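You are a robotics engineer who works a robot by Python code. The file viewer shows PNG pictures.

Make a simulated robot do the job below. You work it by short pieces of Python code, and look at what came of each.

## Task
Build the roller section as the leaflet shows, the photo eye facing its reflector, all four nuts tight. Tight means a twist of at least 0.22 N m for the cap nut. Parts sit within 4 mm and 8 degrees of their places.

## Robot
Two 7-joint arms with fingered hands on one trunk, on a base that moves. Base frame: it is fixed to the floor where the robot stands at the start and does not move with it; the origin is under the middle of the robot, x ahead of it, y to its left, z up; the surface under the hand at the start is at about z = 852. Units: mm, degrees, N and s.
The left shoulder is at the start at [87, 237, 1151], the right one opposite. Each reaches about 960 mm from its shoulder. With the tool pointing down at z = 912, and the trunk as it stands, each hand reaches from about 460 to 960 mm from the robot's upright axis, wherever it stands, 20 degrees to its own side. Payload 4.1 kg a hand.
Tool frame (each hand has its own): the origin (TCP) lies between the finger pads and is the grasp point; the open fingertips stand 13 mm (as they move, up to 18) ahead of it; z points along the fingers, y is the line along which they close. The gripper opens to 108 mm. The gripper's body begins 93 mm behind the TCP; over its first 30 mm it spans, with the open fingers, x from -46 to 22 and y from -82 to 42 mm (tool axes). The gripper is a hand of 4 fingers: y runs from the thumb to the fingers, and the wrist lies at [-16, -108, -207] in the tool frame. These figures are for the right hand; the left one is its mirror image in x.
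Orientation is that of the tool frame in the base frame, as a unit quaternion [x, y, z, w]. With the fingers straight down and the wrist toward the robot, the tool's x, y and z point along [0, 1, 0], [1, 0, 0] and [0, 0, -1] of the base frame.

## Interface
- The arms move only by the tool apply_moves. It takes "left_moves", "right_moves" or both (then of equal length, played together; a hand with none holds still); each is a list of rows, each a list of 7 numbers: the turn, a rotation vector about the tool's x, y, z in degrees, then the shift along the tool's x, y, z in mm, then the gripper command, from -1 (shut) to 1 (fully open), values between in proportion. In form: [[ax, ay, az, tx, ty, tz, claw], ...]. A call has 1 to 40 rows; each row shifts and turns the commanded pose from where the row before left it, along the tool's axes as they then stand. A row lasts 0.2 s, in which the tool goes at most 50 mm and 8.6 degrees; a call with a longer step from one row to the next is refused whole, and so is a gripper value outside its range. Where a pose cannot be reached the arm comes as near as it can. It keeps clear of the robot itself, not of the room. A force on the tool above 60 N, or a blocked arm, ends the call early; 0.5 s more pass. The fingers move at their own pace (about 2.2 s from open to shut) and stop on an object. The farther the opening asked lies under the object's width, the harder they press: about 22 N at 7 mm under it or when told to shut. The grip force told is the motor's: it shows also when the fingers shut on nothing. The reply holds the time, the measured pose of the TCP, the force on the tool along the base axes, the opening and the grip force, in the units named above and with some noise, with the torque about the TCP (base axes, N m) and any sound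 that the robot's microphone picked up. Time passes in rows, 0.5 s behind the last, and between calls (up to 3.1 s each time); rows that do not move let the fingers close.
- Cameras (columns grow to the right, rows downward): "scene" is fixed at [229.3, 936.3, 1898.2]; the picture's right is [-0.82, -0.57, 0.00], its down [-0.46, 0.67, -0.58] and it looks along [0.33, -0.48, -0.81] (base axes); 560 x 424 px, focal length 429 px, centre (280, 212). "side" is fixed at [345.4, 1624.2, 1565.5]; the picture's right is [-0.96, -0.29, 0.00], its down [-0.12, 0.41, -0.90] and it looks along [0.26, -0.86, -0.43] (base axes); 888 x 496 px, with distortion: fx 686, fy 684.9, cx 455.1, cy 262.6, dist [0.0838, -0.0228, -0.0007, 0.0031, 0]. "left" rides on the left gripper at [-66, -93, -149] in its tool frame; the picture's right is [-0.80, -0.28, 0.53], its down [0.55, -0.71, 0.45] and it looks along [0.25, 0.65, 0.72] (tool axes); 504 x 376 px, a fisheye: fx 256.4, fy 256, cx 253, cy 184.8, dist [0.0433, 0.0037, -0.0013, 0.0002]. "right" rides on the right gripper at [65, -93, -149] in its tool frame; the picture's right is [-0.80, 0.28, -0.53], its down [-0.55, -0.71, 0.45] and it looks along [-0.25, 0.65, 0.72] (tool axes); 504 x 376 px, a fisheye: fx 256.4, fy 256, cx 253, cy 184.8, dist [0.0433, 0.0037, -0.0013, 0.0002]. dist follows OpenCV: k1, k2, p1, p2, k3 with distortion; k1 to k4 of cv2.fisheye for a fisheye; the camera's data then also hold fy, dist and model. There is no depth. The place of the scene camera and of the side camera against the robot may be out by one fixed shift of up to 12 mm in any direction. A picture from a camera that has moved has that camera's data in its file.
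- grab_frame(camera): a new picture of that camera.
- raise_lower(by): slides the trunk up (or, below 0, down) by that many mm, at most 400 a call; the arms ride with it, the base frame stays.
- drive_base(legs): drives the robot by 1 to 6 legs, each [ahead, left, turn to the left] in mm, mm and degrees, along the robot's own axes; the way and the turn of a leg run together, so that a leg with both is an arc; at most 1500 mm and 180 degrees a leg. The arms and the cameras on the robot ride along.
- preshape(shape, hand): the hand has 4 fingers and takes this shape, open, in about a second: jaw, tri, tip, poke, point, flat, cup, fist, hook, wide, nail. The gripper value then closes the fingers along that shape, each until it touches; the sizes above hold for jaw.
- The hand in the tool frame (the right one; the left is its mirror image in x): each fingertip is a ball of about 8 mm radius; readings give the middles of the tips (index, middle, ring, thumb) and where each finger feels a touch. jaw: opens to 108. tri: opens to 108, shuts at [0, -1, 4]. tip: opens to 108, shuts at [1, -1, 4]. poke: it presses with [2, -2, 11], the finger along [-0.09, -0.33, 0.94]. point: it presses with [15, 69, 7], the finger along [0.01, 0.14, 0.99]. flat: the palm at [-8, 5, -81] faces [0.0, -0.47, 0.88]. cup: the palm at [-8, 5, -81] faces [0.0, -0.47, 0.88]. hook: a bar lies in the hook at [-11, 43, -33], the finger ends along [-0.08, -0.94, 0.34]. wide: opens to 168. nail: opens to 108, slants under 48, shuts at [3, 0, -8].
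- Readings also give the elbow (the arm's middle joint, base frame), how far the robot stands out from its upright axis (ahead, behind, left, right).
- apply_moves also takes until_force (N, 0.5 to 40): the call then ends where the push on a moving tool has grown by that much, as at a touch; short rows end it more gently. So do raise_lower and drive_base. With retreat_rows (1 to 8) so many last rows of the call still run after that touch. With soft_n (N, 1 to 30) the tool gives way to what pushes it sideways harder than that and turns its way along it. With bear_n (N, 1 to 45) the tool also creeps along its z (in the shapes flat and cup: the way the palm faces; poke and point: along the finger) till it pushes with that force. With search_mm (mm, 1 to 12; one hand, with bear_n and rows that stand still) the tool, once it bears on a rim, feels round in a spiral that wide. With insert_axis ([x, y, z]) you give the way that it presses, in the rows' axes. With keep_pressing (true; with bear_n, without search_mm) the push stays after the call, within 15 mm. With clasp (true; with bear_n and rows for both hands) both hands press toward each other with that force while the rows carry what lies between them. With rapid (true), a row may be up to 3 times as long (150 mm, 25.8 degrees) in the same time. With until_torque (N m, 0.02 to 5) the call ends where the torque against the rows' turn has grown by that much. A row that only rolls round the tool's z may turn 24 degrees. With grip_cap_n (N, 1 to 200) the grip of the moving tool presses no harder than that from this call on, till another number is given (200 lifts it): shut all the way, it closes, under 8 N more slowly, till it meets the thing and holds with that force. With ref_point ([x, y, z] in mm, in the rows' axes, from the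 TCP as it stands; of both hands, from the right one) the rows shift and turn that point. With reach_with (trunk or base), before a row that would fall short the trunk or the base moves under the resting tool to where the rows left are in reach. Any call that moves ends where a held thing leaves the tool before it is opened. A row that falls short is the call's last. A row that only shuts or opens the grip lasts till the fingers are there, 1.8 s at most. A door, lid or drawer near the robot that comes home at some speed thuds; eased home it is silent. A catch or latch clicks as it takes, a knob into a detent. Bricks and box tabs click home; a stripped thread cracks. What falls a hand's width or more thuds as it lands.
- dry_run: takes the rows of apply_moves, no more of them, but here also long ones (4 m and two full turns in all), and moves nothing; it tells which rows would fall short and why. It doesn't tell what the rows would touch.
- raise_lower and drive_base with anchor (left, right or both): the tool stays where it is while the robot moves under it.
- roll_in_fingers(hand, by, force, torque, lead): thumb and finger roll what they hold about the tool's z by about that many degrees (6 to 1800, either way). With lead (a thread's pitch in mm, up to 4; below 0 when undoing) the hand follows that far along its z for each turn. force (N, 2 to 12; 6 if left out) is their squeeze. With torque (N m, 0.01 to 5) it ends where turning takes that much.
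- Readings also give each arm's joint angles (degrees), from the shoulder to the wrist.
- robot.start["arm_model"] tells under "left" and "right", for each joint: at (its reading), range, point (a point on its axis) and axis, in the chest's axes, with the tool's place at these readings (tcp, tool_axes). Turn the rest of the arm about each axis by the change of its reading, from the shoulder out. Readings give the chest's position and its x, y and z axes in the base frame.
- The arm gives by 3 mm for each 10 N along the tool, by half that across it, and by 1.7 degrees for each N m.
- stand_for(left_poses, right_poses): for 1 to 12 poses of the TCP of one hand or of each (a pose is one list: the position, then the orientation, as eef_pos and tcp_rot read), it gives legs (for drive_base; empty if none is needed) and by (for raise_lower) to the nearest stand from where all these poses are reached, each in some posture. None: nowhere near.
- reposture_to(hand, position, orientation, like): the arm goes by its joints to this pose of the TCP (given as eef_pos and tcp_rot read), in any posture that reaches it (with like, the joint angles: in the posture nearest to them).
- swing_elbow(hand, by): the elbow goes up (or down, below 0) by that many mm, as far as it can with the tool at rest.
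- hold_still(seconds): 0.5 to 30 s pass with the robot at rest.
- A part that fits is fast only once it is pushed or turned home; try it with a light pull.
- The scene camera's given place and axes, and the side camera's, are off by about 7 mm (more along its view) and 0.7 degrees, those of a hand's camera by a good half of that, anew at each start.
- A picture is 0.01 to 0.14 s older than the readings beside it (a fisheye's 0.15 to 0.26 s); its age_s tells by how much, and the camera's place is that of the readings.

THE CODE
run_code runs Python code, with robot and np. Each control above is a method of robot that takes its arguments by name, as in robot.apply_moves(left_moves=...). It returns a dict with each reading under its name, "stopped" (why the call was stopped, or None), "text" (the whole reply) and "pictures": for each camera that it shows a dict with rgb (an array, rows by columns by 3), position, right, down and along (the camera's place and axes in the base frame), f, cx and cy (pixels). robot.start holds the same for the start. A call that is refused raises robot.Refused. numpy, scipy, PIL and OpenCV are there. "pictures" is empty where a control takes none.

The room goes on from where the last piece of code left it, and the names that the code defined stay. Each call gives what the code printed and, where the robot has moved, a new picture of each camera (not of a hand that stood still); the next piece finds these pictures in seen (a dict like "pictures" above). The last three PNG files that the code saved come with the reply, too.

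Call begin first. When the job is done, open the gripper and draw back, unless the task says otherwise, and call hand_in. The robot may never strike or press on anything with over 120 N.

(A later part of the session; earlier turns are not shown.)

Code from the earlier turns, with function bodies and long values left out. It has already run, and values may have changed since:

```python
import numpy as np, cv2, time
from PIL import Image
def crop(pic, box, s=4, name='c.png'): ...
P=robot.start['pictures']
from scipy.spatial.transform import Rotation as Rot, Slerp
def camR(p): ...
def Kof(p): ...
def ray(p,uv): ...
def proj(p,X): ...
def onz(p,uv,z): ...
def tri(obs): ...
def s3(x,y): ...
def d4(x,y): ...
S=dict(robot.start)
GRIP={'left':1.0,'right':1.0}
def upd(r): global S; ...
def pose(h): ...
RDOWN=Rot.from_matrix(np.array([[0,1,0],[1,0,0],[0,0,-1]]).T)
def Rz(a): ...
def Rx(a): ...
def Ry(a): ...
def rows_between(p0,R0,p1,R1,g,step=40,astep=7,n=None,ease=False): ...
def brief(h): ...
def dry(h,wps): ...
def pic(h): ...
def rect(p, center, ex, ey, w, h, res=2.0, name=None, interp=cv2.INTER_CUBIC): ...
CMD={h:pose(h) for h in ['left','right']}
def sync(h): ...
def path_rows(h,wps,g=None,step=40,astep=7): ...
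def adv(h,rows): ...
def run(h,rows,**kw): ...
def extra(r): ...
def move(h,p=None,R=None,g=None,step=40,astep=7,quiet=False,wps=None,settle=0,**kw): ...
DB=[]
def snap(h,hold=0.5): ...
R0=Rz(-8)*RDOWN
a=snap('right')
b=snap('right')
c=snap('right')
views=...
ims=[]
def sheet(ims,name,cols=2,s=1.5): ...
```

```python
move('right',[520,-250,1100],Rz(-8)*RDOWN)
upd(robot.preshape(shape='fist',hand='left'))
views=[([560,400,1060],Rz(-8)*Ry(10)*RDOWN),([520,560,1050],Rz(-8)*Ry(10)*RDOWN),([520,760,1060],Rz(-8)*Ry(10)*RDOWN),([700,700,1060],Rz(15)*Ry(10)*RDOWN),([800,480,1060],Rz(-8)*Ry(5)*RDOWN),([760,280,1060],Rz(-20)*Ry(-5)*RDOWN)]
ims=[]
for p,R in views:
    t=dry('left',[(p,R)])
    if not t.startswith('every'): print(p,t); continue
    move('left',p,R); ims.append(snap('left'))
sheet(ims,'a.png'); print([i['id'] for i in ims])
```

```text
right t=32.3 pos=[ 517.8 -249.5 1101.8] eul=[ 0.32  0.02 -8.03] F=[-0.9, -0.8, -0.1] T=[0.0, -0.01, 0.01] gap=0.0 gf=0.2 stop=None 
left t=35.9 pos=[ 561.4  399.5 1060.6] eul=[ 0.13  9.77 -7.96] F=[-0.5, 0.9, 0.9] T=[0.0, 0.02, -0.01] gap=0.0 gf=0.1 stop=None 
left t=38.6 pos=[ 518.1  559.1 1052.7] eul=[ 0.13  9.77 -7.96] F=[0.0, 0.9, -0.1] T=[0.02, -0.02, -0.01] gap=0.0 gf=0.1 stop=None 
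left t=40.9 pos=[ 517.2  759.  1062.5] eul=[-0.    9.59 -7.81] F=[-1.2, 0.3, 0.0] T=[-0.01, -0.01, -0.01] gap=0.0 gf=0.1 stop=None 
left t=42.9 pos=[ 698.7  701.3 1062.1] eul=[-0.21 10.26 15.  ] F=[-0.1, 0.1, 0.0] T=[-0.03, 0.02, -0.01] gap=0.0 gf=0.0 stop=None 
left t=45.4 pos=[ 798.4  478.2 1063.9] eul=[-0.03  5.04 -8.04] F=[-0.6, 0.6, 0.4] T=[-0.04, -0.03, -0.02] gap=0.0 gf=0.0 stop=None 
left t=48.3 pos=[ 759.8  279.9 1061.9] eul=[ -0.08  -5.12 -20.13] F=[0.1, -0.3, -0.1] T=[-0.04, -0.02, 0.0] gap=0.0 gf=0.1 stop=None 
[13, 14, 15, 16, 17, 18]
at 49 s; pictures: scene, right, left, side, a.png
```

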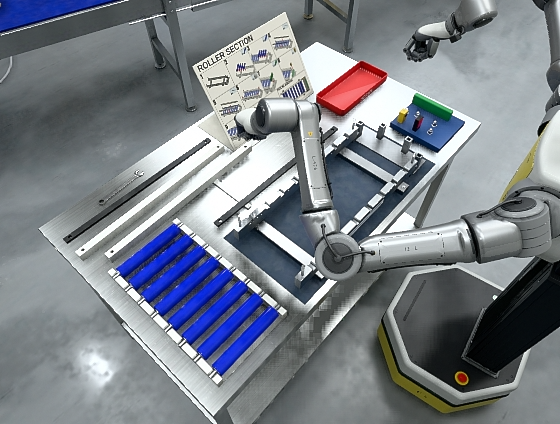

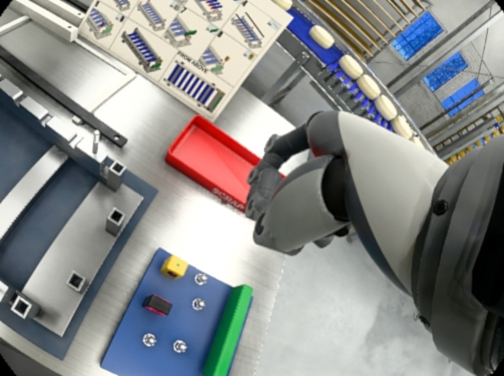

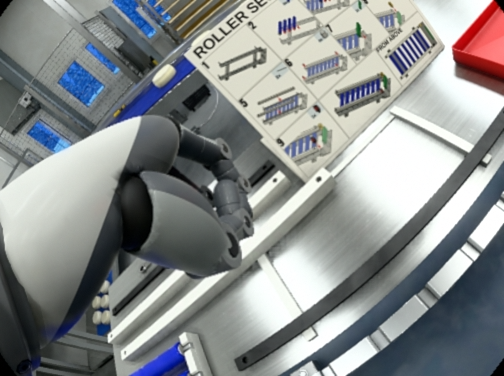

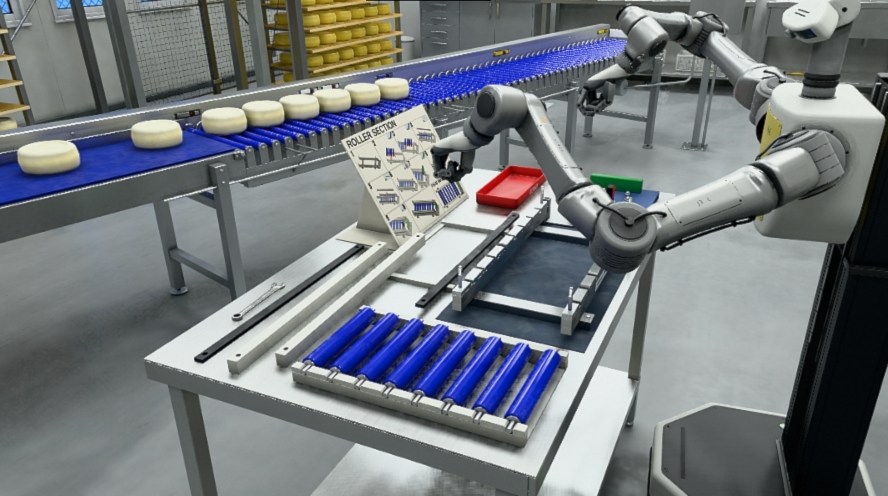

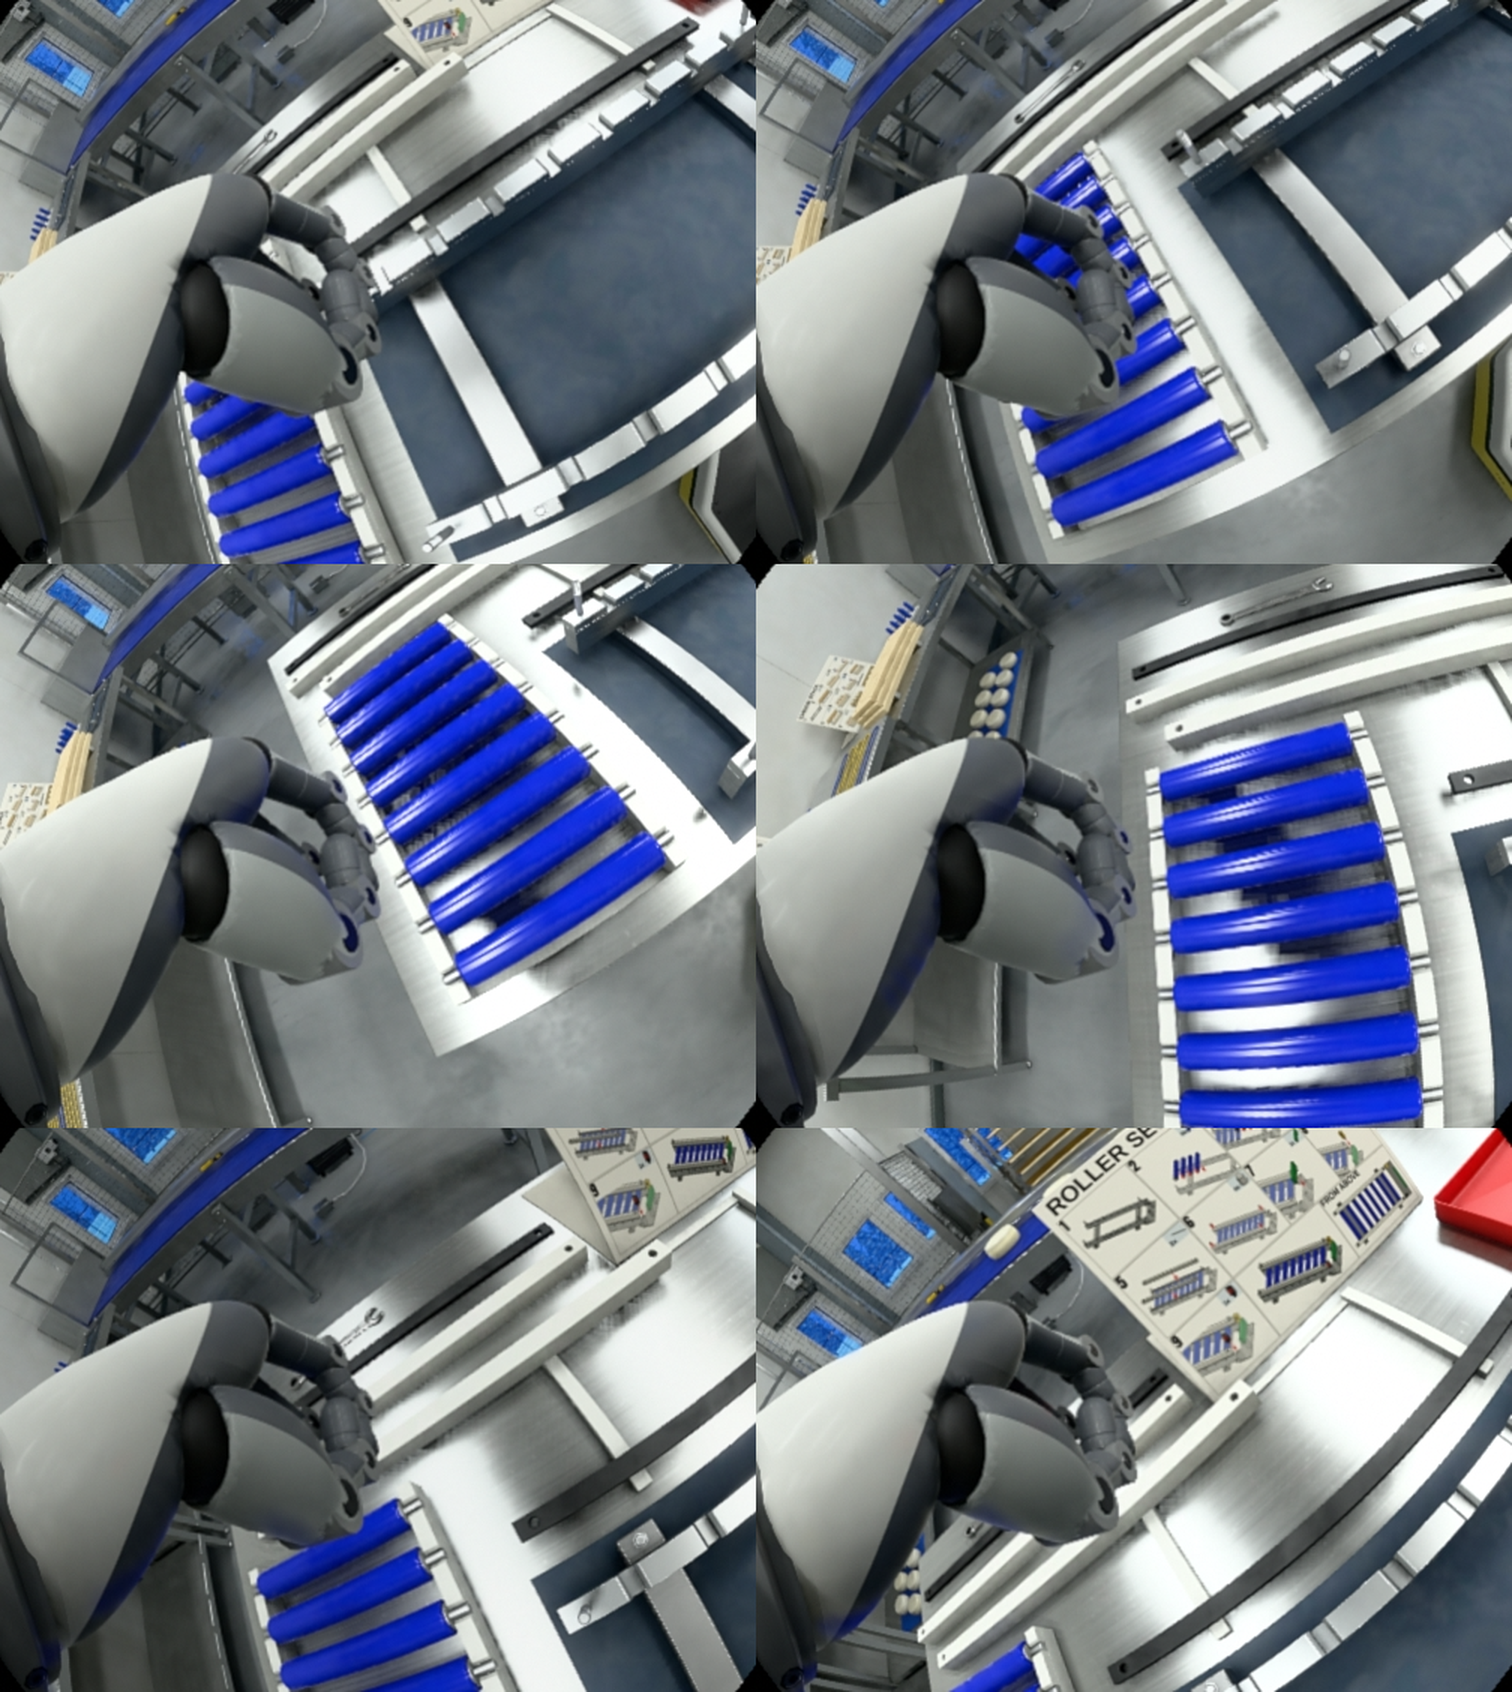

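```python
def brief(h):
    p,R=pose(h)
    e=(R*RDOWN.inv()).as_euler('xyz',degrees=True)
    return f"{h} t={S['time']} pos={p} eul={e} F={S[h+'_wrist_force']} T={S[h+'_ft_torque']} gap={S[h+'_finger_gap']} gf={S[h+'_grip_force']} elb={np.round(S[h+'_elbow'])} stop={S['stopped']}"
print(S['left_elbow'],S['left_joint angles'])
views=[([740,200,1100],Rz(5)*Ry(-10)*RDOWN),([640,280,1080],Rz(-45)*RDOWN),([560,150,1060],Rz(-25)*Ry(5)*RDOWN),([500,300,1060],Rz(-30)*Ry(0)*Rx(-10)*RDOWN),([600,520,1060],Rz(-45)*Ry(10)*RDOWN),([700,650,1080],Rz(-35)*Ry(-5)*RDOWN)]
ims=[]
for p,R in views:
    t=dry('left',[(p,R)])
    if not t.startswith('every'): print(p,t); continue
    move('left',p,R); ims.append(snap('left'))
sheet(ims,'a.png'); print([i['id'] for i in ims])
```

```text
[384.0, 463.0, 1066.7] [58.5, 49.2, -24.3, 95.7, 58.5, -84.4, 20.7]
left t=50.2 pos=[ 738.5  198.2 1102.9] eul=[  0.03 -10.24   5.12] F=[-0.2, 0.0, -0.2] T=[-0.03, -0.09, 0.04] gap=0.0 gf=0.1 elb=[ 422.  409. 1070.] stop=None 
left t=52.9 pos=[ 639.6  281.6 1081.7] eul=[  0.08  -0.41 -44.72] F=[0.1, 0.3, 0.2] T=[0.03, 0.01, -0.01] gap=0.0 gf=0.0 elb=[ 345.  510. 1069.] stop=None 
left t=54.8 pos=[ 559.   149.6 1060.9] eul=[  0.5    4.84 -24.98] F=[-0.2, 0.6, -0.4] T=[-0.04, -0.01, -0.01] gap=0.0 gf=0.0 elb=[ 385.  478. 1097.] stop=None 
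left t=56.9 pos=[ 499.6  299.4 1061.2] eul=[ -9.98  -0.09 -30.27] F=[0.1, -0.3, -0.9] T=[0.02, 0.0, 0.0] gap=0.0 gf=0.1 elb=[ 207.  597. 1083.] stop=None 
left t=60.2 pos=[ 599.8  518.7 1060.8] eul=[ -0.18  10.01 -44.81] F=[0.7, -0.5, -1.0] T=[0.03, -0.02, 0.01] gap=0.0 gf=0.1 elb=[ 256.  578. 1121.] stop=None 
left t=63.0 pos=[ 699.4  650.8 1082.5] eul=[  0.18  -4.87 -35.19] F=[0.0, 0.1, -0.2] T=[-0.01, 0.0, 0.01] gap=0.0 gf=0.0 elb=[ 352.  515. 1198.] stop=None 
[19, 20, 21, 22, 23, 24]
at 64 s; pictures: scene, left, side, a.png
```

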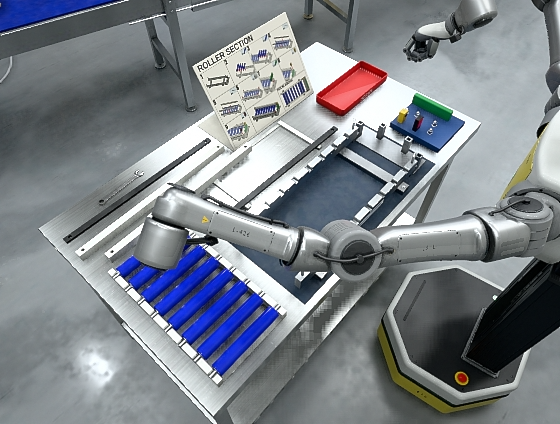

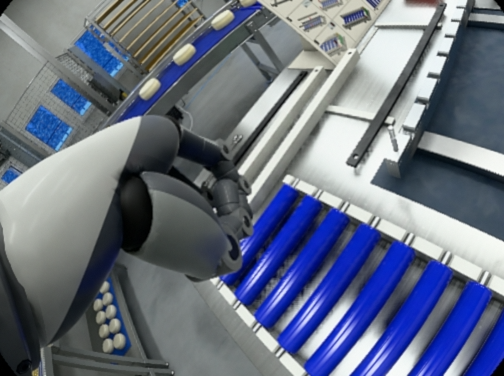

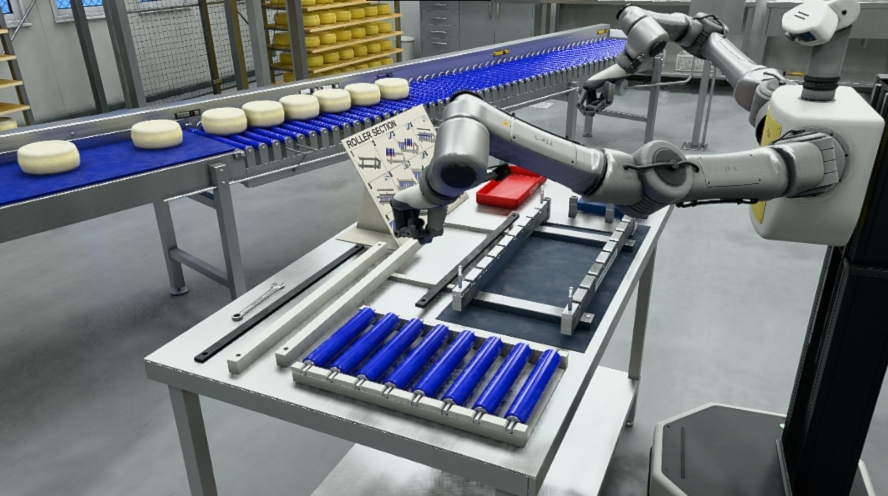

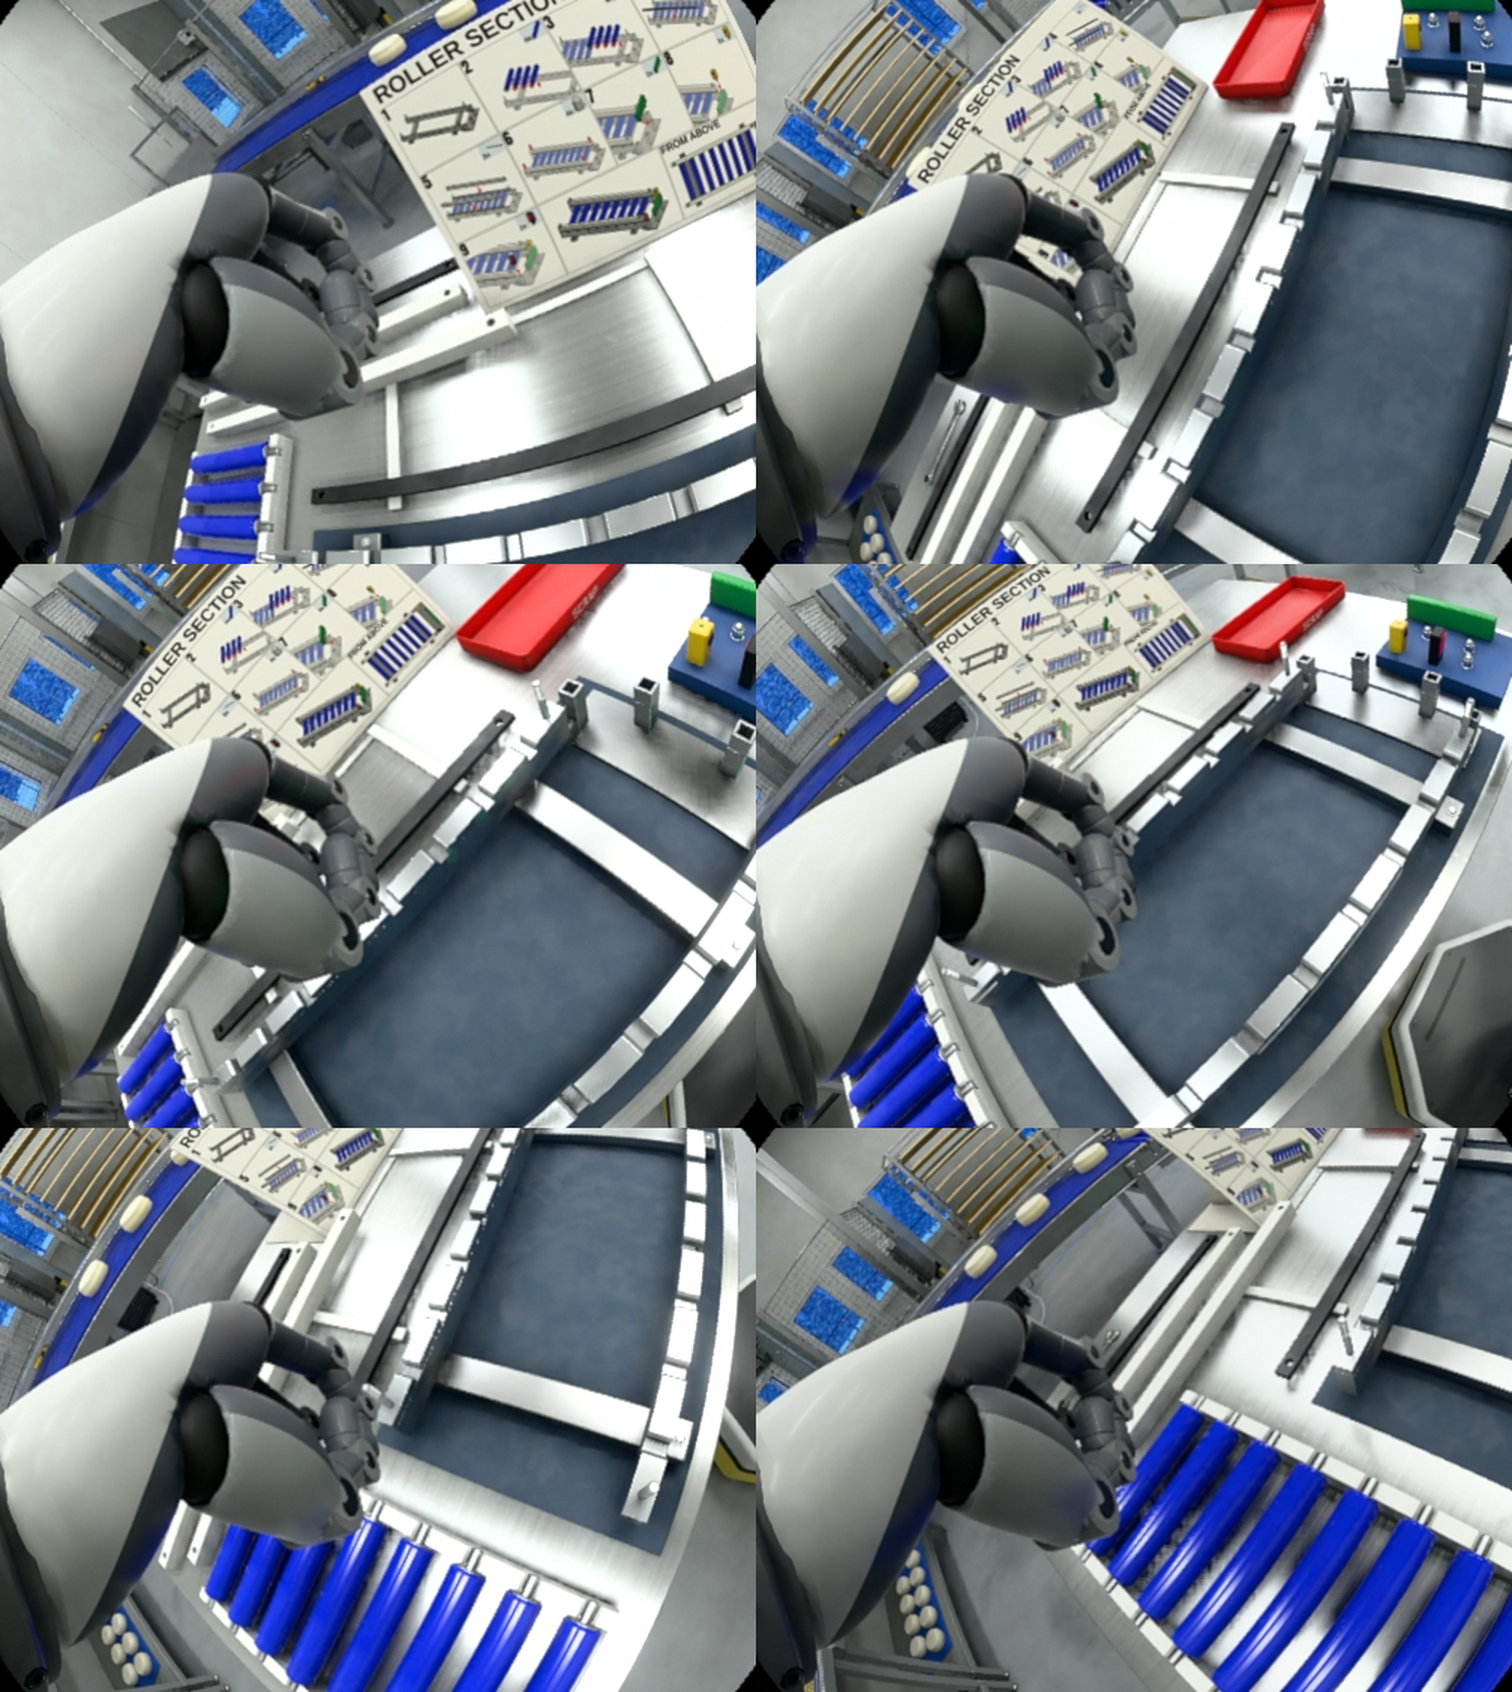

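```python
# hand masks (fist)
def polymask(pts):
    m=np.zeros((376,504),np.uint8); cv2.fillPoly(m,[np.array(pts,np.int32)],1); return m
HM={'right':polymask([(504,125),(450,158),(345,102),(305,105),(262,130),(238,175),(240,245),(280,262),(345,255),(410,305),(430,376),(504,376)])}
HM['left']=HM['right'][:,::-1].copy()
HM['left']=cv2.dilate(HM['left'],np.ones((25,25),np.uint8))|polymask([(0,376),(0,190),(140,110),(250,150),(262,260),(230,285),(120,280),(40,376)])
yy,xx=np.mgrid[:376,:504]
for h in HM: HM[h]=(HM[h]|(np.hypot(xx-253,yy-185)>285)|(xx<4)|(xx>499)|(yy<4)|(yy>371)).astype(np.uint8)
use=[p for p in DB if p['id']>=3]
def gray(p): return cv2.cvtColor(np.asarray(p['rgb']).astype(np.uint8),cv2.COLOR_RGB2GRAY)
sift=cv2.SIFT_create(contrastThreshold=0.02)
for p in use:
    g=cv2.resize(gray(p),None,fx=2,fy=2,interpolation=cv2.INTER_CUBIC)
    m=cv2.resize(1-HM[p['hand']],None,fx=2,fy=2,interpolation=cv2.INTER_NEAREST)
    k,d=sift.detectAndCompute(g,m)
    p['kp']=(np.array([a.pt for a in k])-0.25+0.5)/2-0.5; d=np.sqrt(d/d.sum(1,keepdims=True)); p['des']=d; p['sz']=np.array([a.size for a in k])/2
print([len(p['kp']) for p in use])
M=[]
for i,a in enumerate(use):
    ra=ray(a,a['kp'])
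    for b in use[i+1:]:
        rb=ray(b,b['kp']); t=b['position']-a['position']; t=t/np.linalg.norm(t)
        n=np.cross(ra,t); n/=np.linalg.norm(n,axis=1)[:,None]
        ep=np.abs(n@rb.T)
        D=2-2*a['des']@b['des'].T
        j=np.argsort(D,1)[:,:2]; ii=np.arange(len(D)); back=D.argmin(0)
        ok=(D[ii,j[:,0]]<0.6*D[ii,j[:,1]])&(back[j[:,0]]==ii)&(ep[ii,j[:,0]]<0.035)&(a['sz']<8)
        for k in np.where(ok)[0]: M.append((a['id'],k,b['id'],j[k,0]))
print(len(M))
# tracks
par={}
def find(x):
    while par.setdefault(x,x)!=x: x=par[x]
    return x
for a,k,b,l in M: par[find((a,k))]=find((b,l))
T={}
for x in list(par): T.setdefault(find(x),[]).append(x)
tracks=[]
for t in T.values():
    if len(t)<3 or len({a for a,_ in t})<len(t): continue
    obs=[(DB[a],DB[a]['kp'][k]) for a,k in t]
    X,res=tri(obs)
    if np.abs(res).max()<8 and np.linalg.norm(X-[600,200,900])<8000: tracks.append((X,[(a,DB[a]['kp'][k]) for a,k in t]))
print(len(tracks),sum(len(t[1]) for t in tracks), sum(np.linalg.norm(t[0]-[600,200,900])<800 for t in tracks))
```

```text
[2135, 2203, 1886, 1218, 1563, 1826, 1451, 2057, 1727, 1805, 1524, 1311, 1430, 1281, 1643, 2329, 2580, 1894, 2098, 2318, 1450, 1714]
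18370
1160 5476 880
at 64 s; pictures: none, as the robot has not moved
```

```python
import scipy.sparse as sp
CAL={'left':np.zeros(6),'right':np.zeros(6)}
def corr(p,c=None,e=None):
    # corrected camera: c = mount correction in camera axes (rotvec deg, shift mm), e = per view
    q=dict(p); p0=p.get('raw',p); q['raw']=p0 if 'raw' in p else {k:p[k] for k in ('position','right','down','along')}
    R=camR(p0)
    if c is None: c=CAL[p['hand']]
    if e is not None: c=c+e
    R2=Rot.from_rotvec(np.radians(c[:3])).as_matrix()@R
    q['position']=np.array(p0['position'])+R.T@c[3:6]; q['right'],q['down'],q['along']=R2
    return q
def bundle(tracks,perview=(0.05,0.3),verbose=True,fix=False):
    ids=sorted({a for t in tracks for a,_ in t[1]}); ix={a:i for i,a in enumerate(ids)}
    oi=np.array([i for i,t in enumerate(tracks) for _ in t[1]]); oa=np.array([a for t in tracks for a,_ in t[1]]); ouv=np.array([uv for t in tracks for _,uv in t[1]])
    nV=len(ids); nP=len(tracks); sel={a:np.where(oa==a)[0] for a in ids}
    x=np.r_[CAL['left'],CAL['right'],np.zeros(6*nV),np.array([t[0] for t in tracks]).ravel()]
    w=np.r_[[1/perview[0]]*3,[1/perview[1]]*3]*0.3
    def res(x):
        X=x[12+6*nV:].reshape(-1,3); r=np.zeros((len(oi),2))
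        for a in ids:
            p=DB[a]; c=x[:6] if p['hand']=='left' else x[6:12]
            r[sel[a]]=proj(corr(p,c,x[12+6*ix[a]:18+6*ix[a]]),X[oi[sel[a]]]).reshape(-1,2)-ouv[sel[a]]
        return r
    lam=1e-3
    for it in range(12):
        r=res(x); n=np.linalg.norm(r,axis=1); s=max(0.4,3*0.6**it); wt=1/np.sqrt(1+(n/s)**2)
        rowsI=[];cols=[];vals=[]
        ro=np.arange(len(oi))
        for k in range(6):
            dx=np.zeros_like(x); dx[12+k:12+6*nV:6]=1e-3; J=(res(x+dx)-r)/1e-3*wt[:,None]
            hc=np.array([0 if DB[a]['hand']=='left' else 6 for a in oa])+k; vc=12+6*np.array([ix[a] for a in oa])+k
            for d in range(2):
                if not fix: rowsI.append(2*ro+d); cols.append(hc); vals.append(J[:,d])
                rowsI.append(2*ro+d); cols.append(vc); vals.append(J[:,d])
        for k in range(3):
            dx=np.zeros_like(x); dx[12+6*nV+k::3]=1e-3; J=(res(x+dx)-r)/1e-3*wt[:,None]
            for d in range(2): rowsI.append(2*ro+d); cols.append(12+6*nV+3*oi+k); vals.append(J[:,d])
        J=sp.csr_matrix((np.concatenate(vals),(np.concatenate(rowsI),np.concatenate(cols))),shape=(2*len(oi),len(x)))
        pri=np.r_[np.full(12,1e-3),np.tile(w**2,nV),np.zeros(3*nP)]
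        H=(J.T@J+sp.diags(pri+1e-7)).tocsc(); g=J.T@(r*wt[:,None]).ravel()+pri*x
        from scipy.sparse.linalg import spsolve
        x=x-spsolve(H,g)
    r=res(x); n=np.linalg.norm(r,axis=1)
    if verbose: print('median res',np.median(n),'L',x[:6],'R',x[6:12])
    return x[:6],x[6:12],{a:x[12+6*ix[a]:18+6*ix[a]] for a in ids},x[12+6*nV:].reshape(-1,3)
t0=time.time()
cl,cr,ev,X=bundle(tracks,(0.002,0.01))
cl,cr,ev,X=bundle(tracks,(0.05,0.3))
for a in ev: print(a,DB[a]['hand'],ev[a])
print(time.time()-t0)
```

```text
median res 0.3236463342748581 L [ 0.37 -0.48 -0.44 -1.05 -3.4   7.14] R [  0.64   0.05   0.13   5.23   1.68 -13.28]
median res 0.16088890230113823 L [ 0.41 -0.32 -0.38  2.33 -3.44  8.73] R [  0.39   0.03   0.07   4.75   4.84 -10.51]
3 right [-0.05  0.03  0.07  0.03 -0.2  -0.4 ]
4 right [ 0.01 -0.06 -0.01  0.03 -0.11  0.33]
5 right [ 0.02  0.09  0.   -0.28 -0.18 -0.12]
6 right [-0.01 -0.03 -0.04  0.39 -0.18 -0.18]
7 right [ 0.06  0.02  0.02 -0.17  0.51 -0.26]
8 right [-0.01  0.01 -0.09 -0.27  0.25  0.36]
9 right [-0.04 -0.03  0.09 -0.46  0.13 -0.38]
10 right [ 0.05  0.02 -0.06 -0.12  0.34  0.13]
11 right [-0.1  -0.1  -0.06  0.85 -0.53  0.24]
12 right [ 0.07  0.05  0.07  0.01 -0.04  0.26]
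13 left [ 0.01  0.08  0.02 -0.16 -0.11  0.04]
14 left [ 0.05 -0.01  0.05 -0.04 -0.03 -0.02]
15 left [ 0.04 -0.04 -0.04  0.06  0.03  0.04]
16 left [-0.   -0.01 -0.06  0.06  0.15  0.02]
17 left [-0.02  0.04 -0.04 -0.08  0.49  0.09]
18 left [-0.02 -0.03  0.11 -0.15 -0.55  0.  ]
19 left [ 0.03 -0.03  0.01  0.22  0.33 -0.28]
20 left [ 0.06 -0.03 -0.07 -0.18 -0.04  0.31]
21 left [-0.05  0.11  0.04  0.06 -0.29 -0.12]
22 left [-0.05 -0.04 -0.01 -0.07  0.18 -0.04]
23 left [ 0.08 -0.01 -0.07  0.78  0.43  0.1 ]
24 left [-0.12 -0.01  0.06 -0.5  -0.59 -0.13]
17.479944705963135
at 64 s; pictures: none, as the robot has not moved
```

```python
def tipsW(h,st=None):
    st=st or S
    p=np.array(st[h+'_eef_pos']);R=Rot.from_quat(st[h+'_tcp_rot']); return p+R.apply(st[h+'_fingertips'])
def overlay(p,box,s,pts=(),circ=(),lines=(),name=None):
    x0,y0,x1,y1=box
    im=np.array(Image.fromarray(np.asarray(p['rgb']).astype(np.uint8)).crop(box).resize((int((x1-x0)*s),int((y1-y0)*s)),Image.LANCZOS))
    f=lambda uv:((np.array(uv)+.5-[x0,y0])*s-.5)
    for q,X,col in pts:
        for u in f(proj(q,X)).reshape(-1,2): cv2.drawMarker(im,tuple(int(round(v)) for v in u),col,cv2.MARKER_CROSS,9,1)
    for q,X,rad,col in circ:
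        X=np.array(X,float); d=X-q['position']; d/=np.linalg.norm(d); a=np.cross(d,[0.1,0.2,1]); a/=np.linalg.norm(a); b=np.cross(d,a)
        t=np.linspace(0,2*np.pi,40); u=f(proj(q,X+rad*(np.outer(np.cos(t),a)+np.outer(np.sin(t),b))))
        cv2.polylines(im,[np.round(u*8).astype(np.int32)],True,col,1,cv2.LINE_AA,3)
    for q,L,col in lines:
        L=np.array(L,float); LL=np.concatenate([np.linspace(L[i],L[i+1],12) for i in range(len(L)-1)])
        cv2.polylines(im,[np.round(f(proj(q,LL))*8).astype(np.int32)],False,col,1,cv2.LINE_AA,3)
    if name: Image.fromarray(im).save(name)
    return im
ims=[]
for h,c,box in [('right',cr,(190,130,330,340)),('left',cl,(170,150,310,360))]:
    p=dict(P[h]);p['hand']=h;q=corr(p,c); W=tipsW(h,robot.start)
    ims.append(overlay(p,box,5,circ=[(p,w,8,(255,0,0)) for w in W]+[(q,w,8,(0,255,0)) for w in W]))
sheet(ims,'a.png',2,1)
```

```text
at 64 s; pictures: a.png
```

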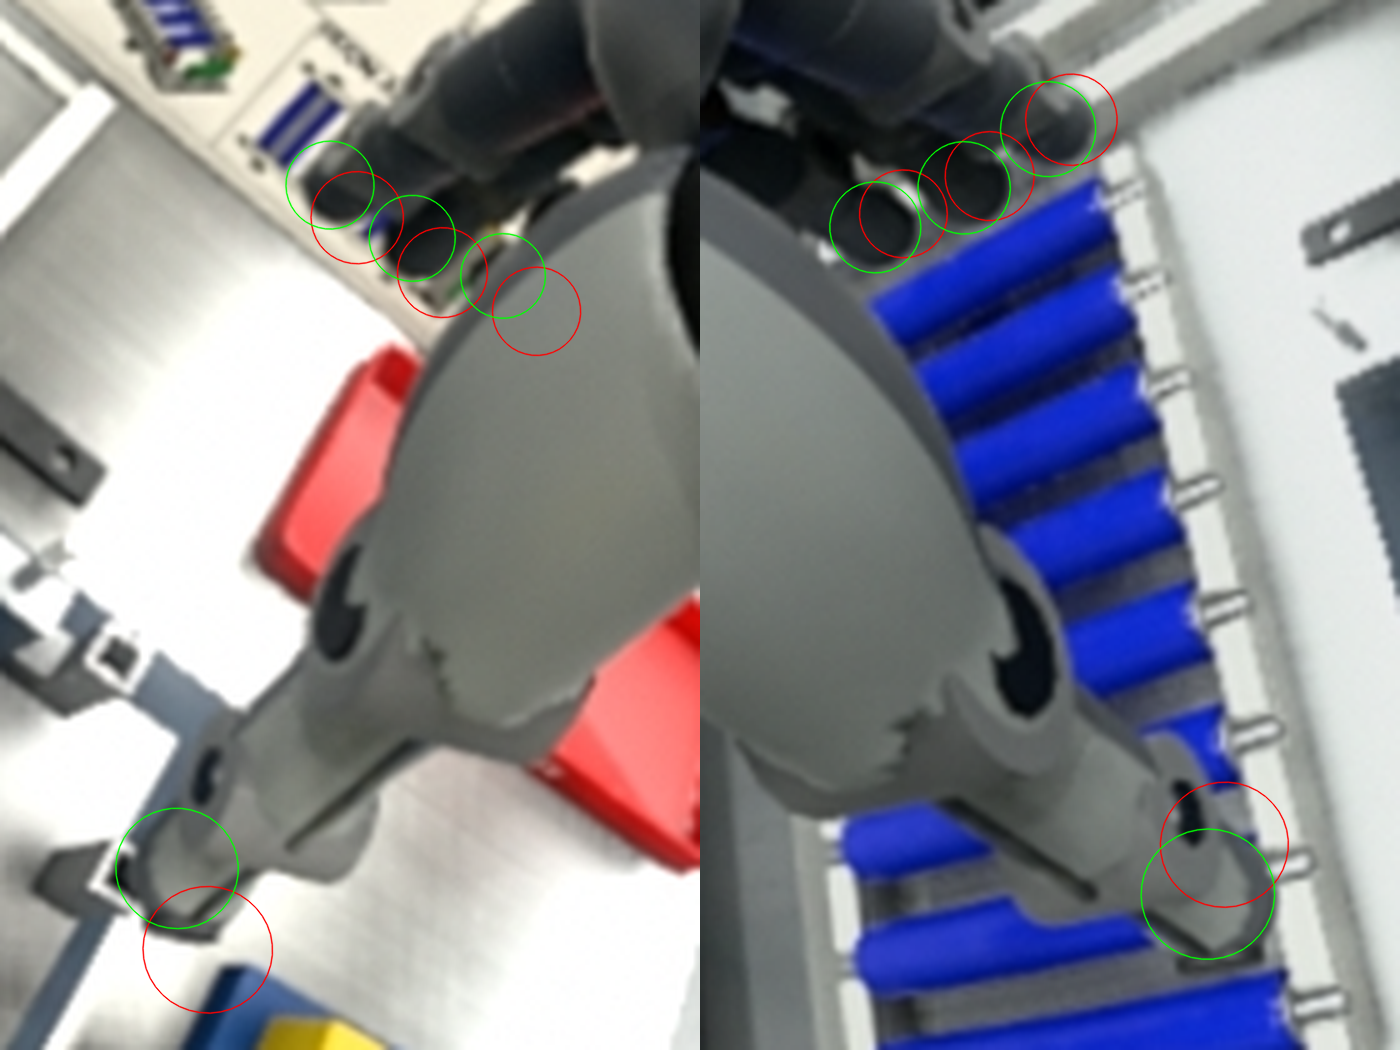

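```python
CAL['left'],CAL['right']=cl,cr
n0=len(DB)
def trysnap(h,p,R):
    t=dry(h,[(p,R)])
    if not t.startswith('every'): print('skip',p,t[:200]); return
    move(h,p,R,quiet=True); print(np.round(S[h+'_elbow']),end=' '); return snap(h,0.8)
for p,R in [([700,330,1130],Rz(-20)*Ry(-35)*RDOWN),([700,260,1120],Rz(-10)*Ry(-10)*Rx(25)*RDOWN),([700,200,1120],Rz(-10)*Ry(-10)*Rx(-25)*RDOWN),([760,200,1150],Rz(-10)*Ry(25)*RDOWN),([700,200,1100],Rz(15)*Ry(-40)*Rx(-20)*RDOWN)]:
    trysnap('left',p,R)
move('left',[560,480,1120],Rz(-8)*RDOWN)
for p,R in [([700,-200,1130],Rz(10)*Ry(-35)*RDOWN),([700,-120,1120],Rz(0)*Ry(-10)*Rx(-25)*RDOWN),([700,-120,1120],Rz(0)*Ry(-10)*Rx(25)*RDOWN),([760,-120,1150],Rz(0)*Ry(25)*RDOWN),([700,-120,1100],Rz(-20)*Ry(-40)*Rx(20)*RDOWN),([680,-180,1100],Rz(40)*Ry(-10)*RDOWN)]:
    trysnap('right',p,R)
move('right',[520,-250,1100],Rz(-8)*RDOWN)
sheet(DB[n0:],'a.png',3,1)
```

```text
[ 284.  533. 1002.] [ 402.  451. 1098.] [ 385.  441. 1018.] [ 458.  322. 1229.] [ 343.  489. 1011.] left t=81.5 pos=[ 559.2  479.  1120.6] eul=[-0.06 -0.25 -8.03] F=[-0.2, -0.6, -0.3] T=[-0.03, 0.03, -0.01] gap=0.0 gf=0.0 elb=[ 131.  606. 1237.] stop=None 
[ 315. -536. 1242.] [ 434. -362. 1294.] [ 373. -492. 1201.] [ 456. -264. 1283.] [ 400. -453. 1230.] skip [680, -180, 1100] right hand would fall short: row 4 (row 4: joint 7 at its end (1 is at the shoulder); short by 6.0 mm and 6.0 degrees; another posture of the arm reaches the last pose; with reach_with the robot looks
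right t=99.7 pos=[ 519.3 -248.6 1099.9] eul=[ 0.5  -0.13 -8.03] F=[0.6, 0.4, -0.1] T=[-0.01, 0.02, -0.02] gap=0.0 gf=0.0 elb=[ 266. -550. 1286.] stop=None
at 100 s; pictures: scene, left, side, a.png
```

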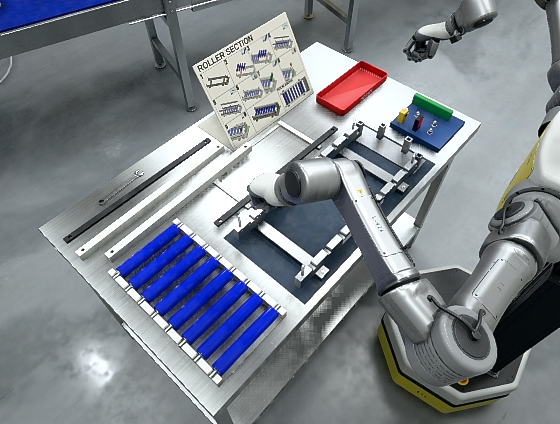

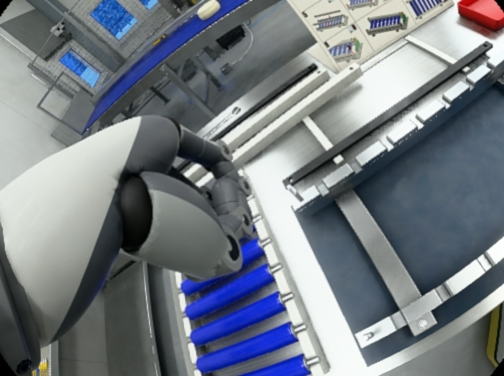

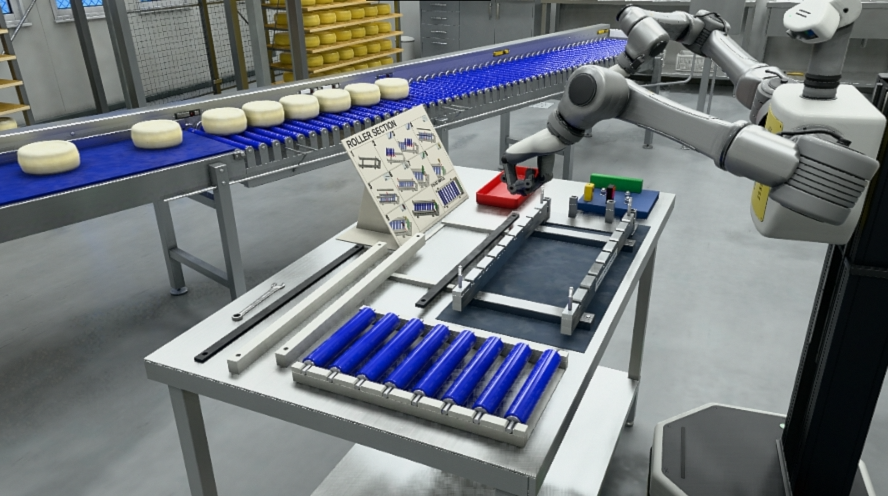

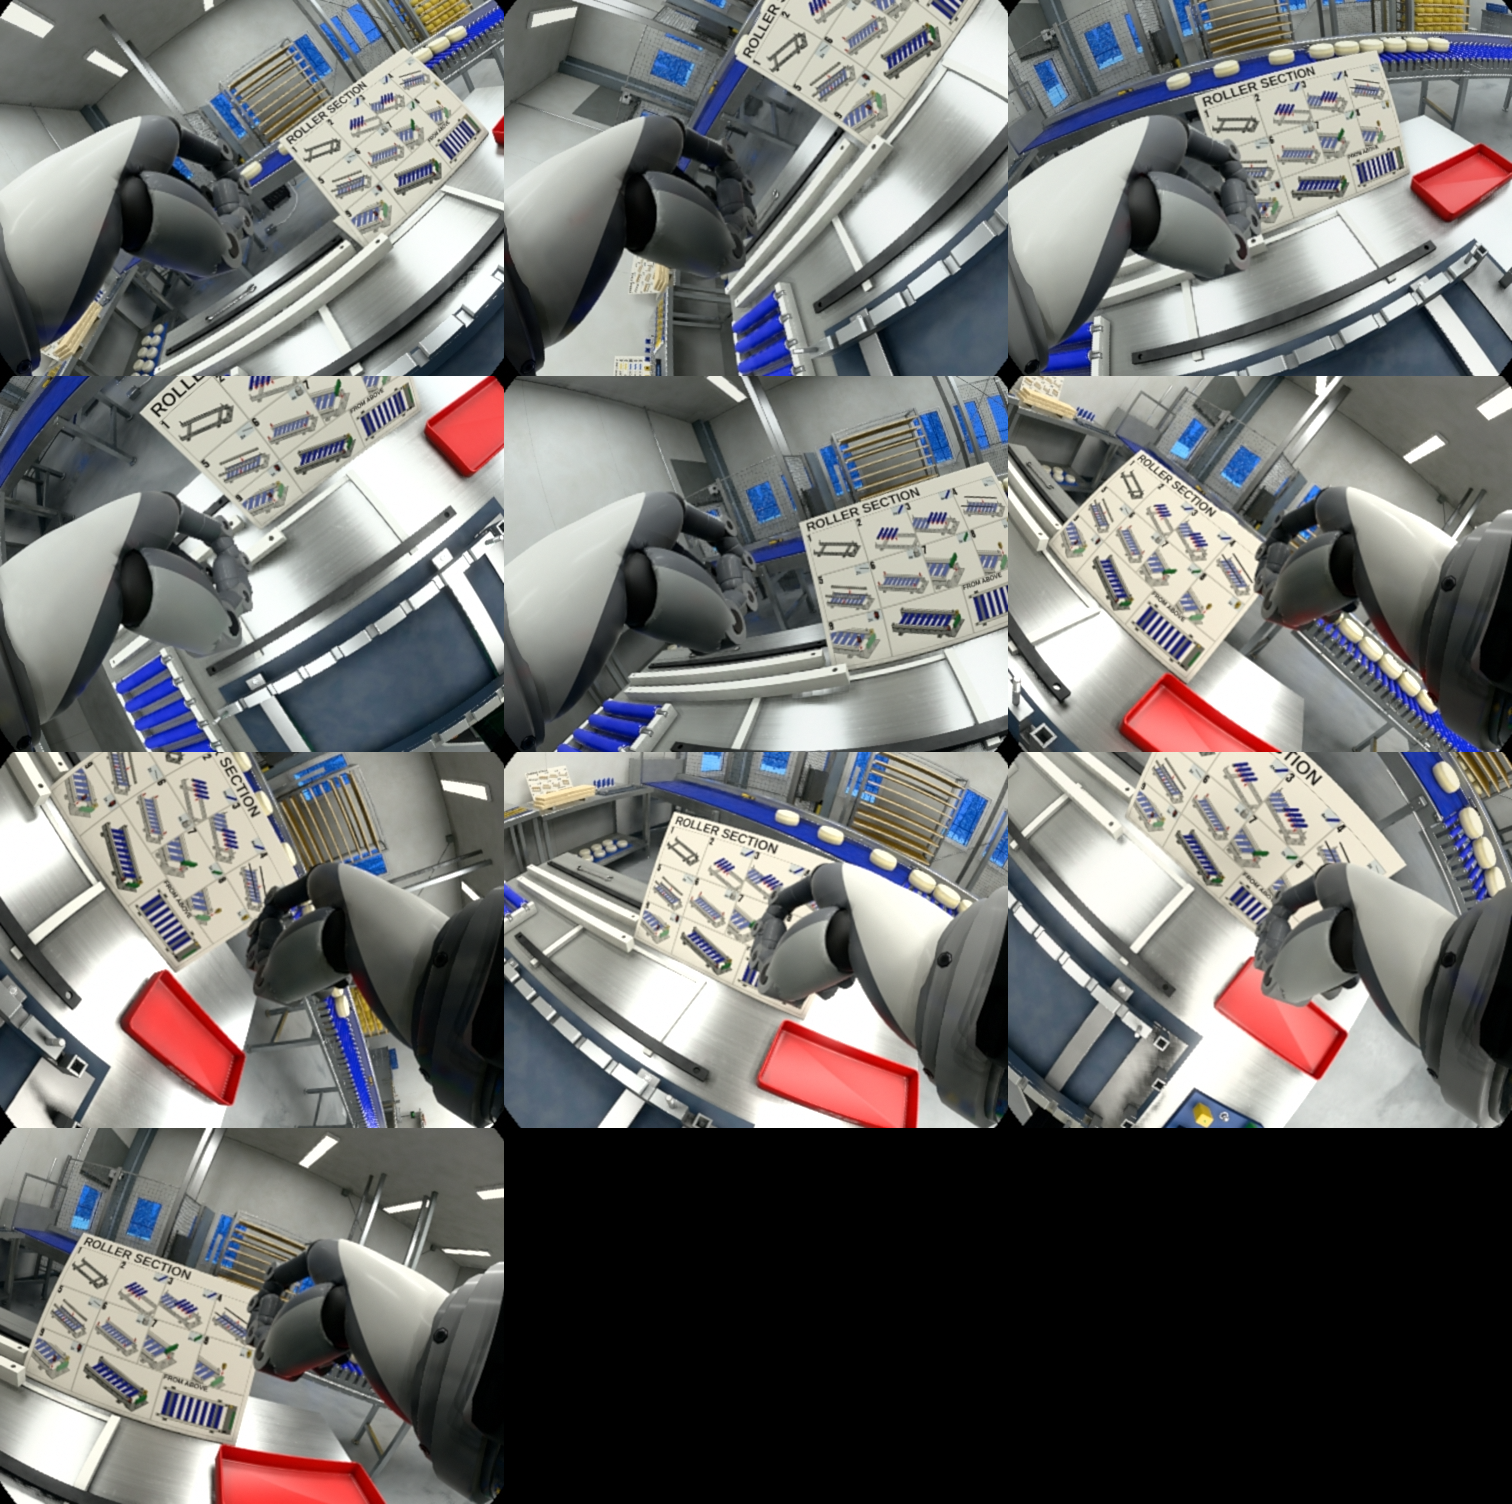

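```python
def feats(p,mask=None):
    if 'kp' in p: return
    g=cv2.resize(gray(p),None,fx=2,fy=2,interpolation=cv2.INTER_CUBIC)
    m=cv2.resize(1-(HM[p['hand']] if mask is None else mask),None,fx=2,fy=2,interpolation=cv2.INTER_NEAREST)
    k,d=sift.detectAndCompute(g,m)
    p['kp']=(np.array([a.pt for a in k])-0.25+0.5)/2-0.5; d=np.sqrt(d/d.sum(1,keepdims=True)); p['des']=d; p['sz']=np.array([a.size for a in k])/2
def maketracks(use):
    M=[]
    for p in use: feats(p)
    cs={p['id']:corr(p) for p in use}; rs={p['id']:ray(cs[p['id']],p['kp']) for p in use}
    for i,a in enumerate(use):
        ra=rs[a['id']]
        for b in use[i+1:]:
            rb=rs[b['id']]; t=cs[b['id']]['position']-cs[a['id']]['position']; t=t/np.linalg.norm(t)
            n=np.cross(ra,t); n/=np.linalg.norm(n,axis=1)[:,None]
            D=2-2*a['des']@b['des'].T
            j=np.argpartition(D,2,axis=1)[:,:2]; ii=np.arange(len(D)); sw=D[ii,j[:,0]]>D[ii,j[:,1]]; j[sw]=j[sw][:,::-1]; back=D.argmin(0)
            ep=np.abs((n*rb[j[:,0]]).sum(1))
            ok=(D[ii,j[:,0]]<0.6*D[ii,j[:,1]])&(back[j[:,0]]==ii)&(ep<0.012)&(a['sz']<8)
            for k in np.where(ok)[0]: M.append((a['id'],k,b['id'],j[k,0]))
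    par={}
    def find(x):
        while par.setdefault(x,x)!=x: x=par[x]
        return x
    for a,k,b,l in M: par[find((a,k))]=find((b,l))
    T={}
    for x in list(par): T.setdefault(find(x),[]).append(x)
    tracks=[]
    for t in T.values():
        ids=[a for a,_ in t]; t=[x for x in t if ids.count(x[0])==1]
        while len(t)>=3:
            X,res=tri([(cs[a],DB[a]['kp'][k]) for a,k in t]); e=np.linalg.norm(res,axis=1)
            if e.max()<3: break
            t.pop(int(e.argmax()))
        if len(t)>=3 and np.linalg.norm(X-[600,200,900])<8000: tracks.append((X,[(a,DB[a]['kp'][k]) for a,k in t]))
    return tracks
tracks=maketracks([p for p in DB if p['id']>=3]); print(len(tracks),sum(len(t[1]) for t in tracks))
cl,cr,ev,X=bundle(tracks,(0.08,0.5))
for a in ev: print(a,DB[a]['hand'],ev[a])
CAL['left'],CAL['right']=cl,cr
ims=[]
for h,c,box in [('right',cr,(190,130,330,340)),('left',cl,(170,150,310,360))]:
    p=dict(P[h]);p['hand']=h;q=corr(p,c); W=tipsW(h,robot.start)
    ims.append(overlay(p,box,5,circ=[(q,w,8,(0,255,0)) for w in W]))
sheet(ims,'a.png',2,1)
```

```text
2308 14571
median res 0.1790939087233077 L [ 0.42 -0.3  -0.35  3.37 -2.14  9.68] R [ 0.39 -0.04  0.12  3.28  5.84 -9.39]
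3 right [-0.08  0.02  0.04 -0.09 -0.02 -1.12]
4 right [-0.03 -0.05 -0.    0.2  -0.29  0.02]
5 right [-0.    0.09  0.01  0.07  0.01 -0.47]
6 right [-0.03 -0.04 -0.05  0.93 -0.27 -0.09]
7 right [ 0.04  0.04  0.01 -0.1   0.55 -0.24]
8 right [-0.02  0.02 -0.06 -0.51  0.27  0.33]
9 right [-0.03 -0.08  0.09 -0.63 -0.11 -0.65]
10 right [-0.01  0.05 -0.07 -0.1   0.69  0.28]
11 right [-0.1  -0.03 -0.03  1.55 -0.72  0.39]
12 right [ 0.05  0.08  0.08  0.16 -0.31  0.64]
13 left [ 0.01  0.09 -0.01 -0.23 -0.45  0.34]
14 left [ 0.05 -0.01  0.05 -0.38 -0.17 -0.02]
15 left [ 0.06 -0.01 -0.07  0.14  0.07 -0.03]
16 left [ 0.01  0.03 -0.09 -0.06  0.17  0.03]
17 left [-0.06  0.04 -0.05 -0.39  0.65  0.41]
18 left [-0.03 -0.02  0.14 -0.14 -0.44  0.03]
19 left [ 0.02 -0.04  0.03 -0.02  0.48 -0.33]
20 left [ 0.03  0.   -0.07  0.24  0.18  0.36]
21 left [-0.06  0.12  0.08  0.4  -0.57  0.02]
22 left [-0.1  -0.04  0.01  0.02  0.7   0.11]
23 left [ 0.06  0.   -0.06  1.37  0.56  0.03]
24 left [-0.13 -0.    0.01 -0.45 -0.75 -0.2 ]
25 left [ 0.11 -0.16 -0.06 -0.27 -0.76  1.  ]
26 left [-0.09 -0.04 -0.03 -0.43  0.05 -0.55]
27 left [-0.03  0.    0.05  0.27 -0.23 -0.26]
28 left [ 0.02  0.08  0.04 -0.33  0.04 -1.04]
29 left [ 0.13 -0.04  0.04  0.26  0.47  0.13]
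30 right [-0.01 -0.04 -0.06 -0.36 -0.13 -0.36]
31 right [ 0.06 -0.05 -0.04 -0.62  0.41 -0.3 ]
32 right [ 0.01 -0.04  0.07  0.46  0.19  0.25]
33 right [ 0.01  0.02 -0.01 -1.23 -0.5   0.48]
34 right [ 0.13 -0.01  0.02  0.28  0.23  0.82]
at 100 s; pictures: a.png
```

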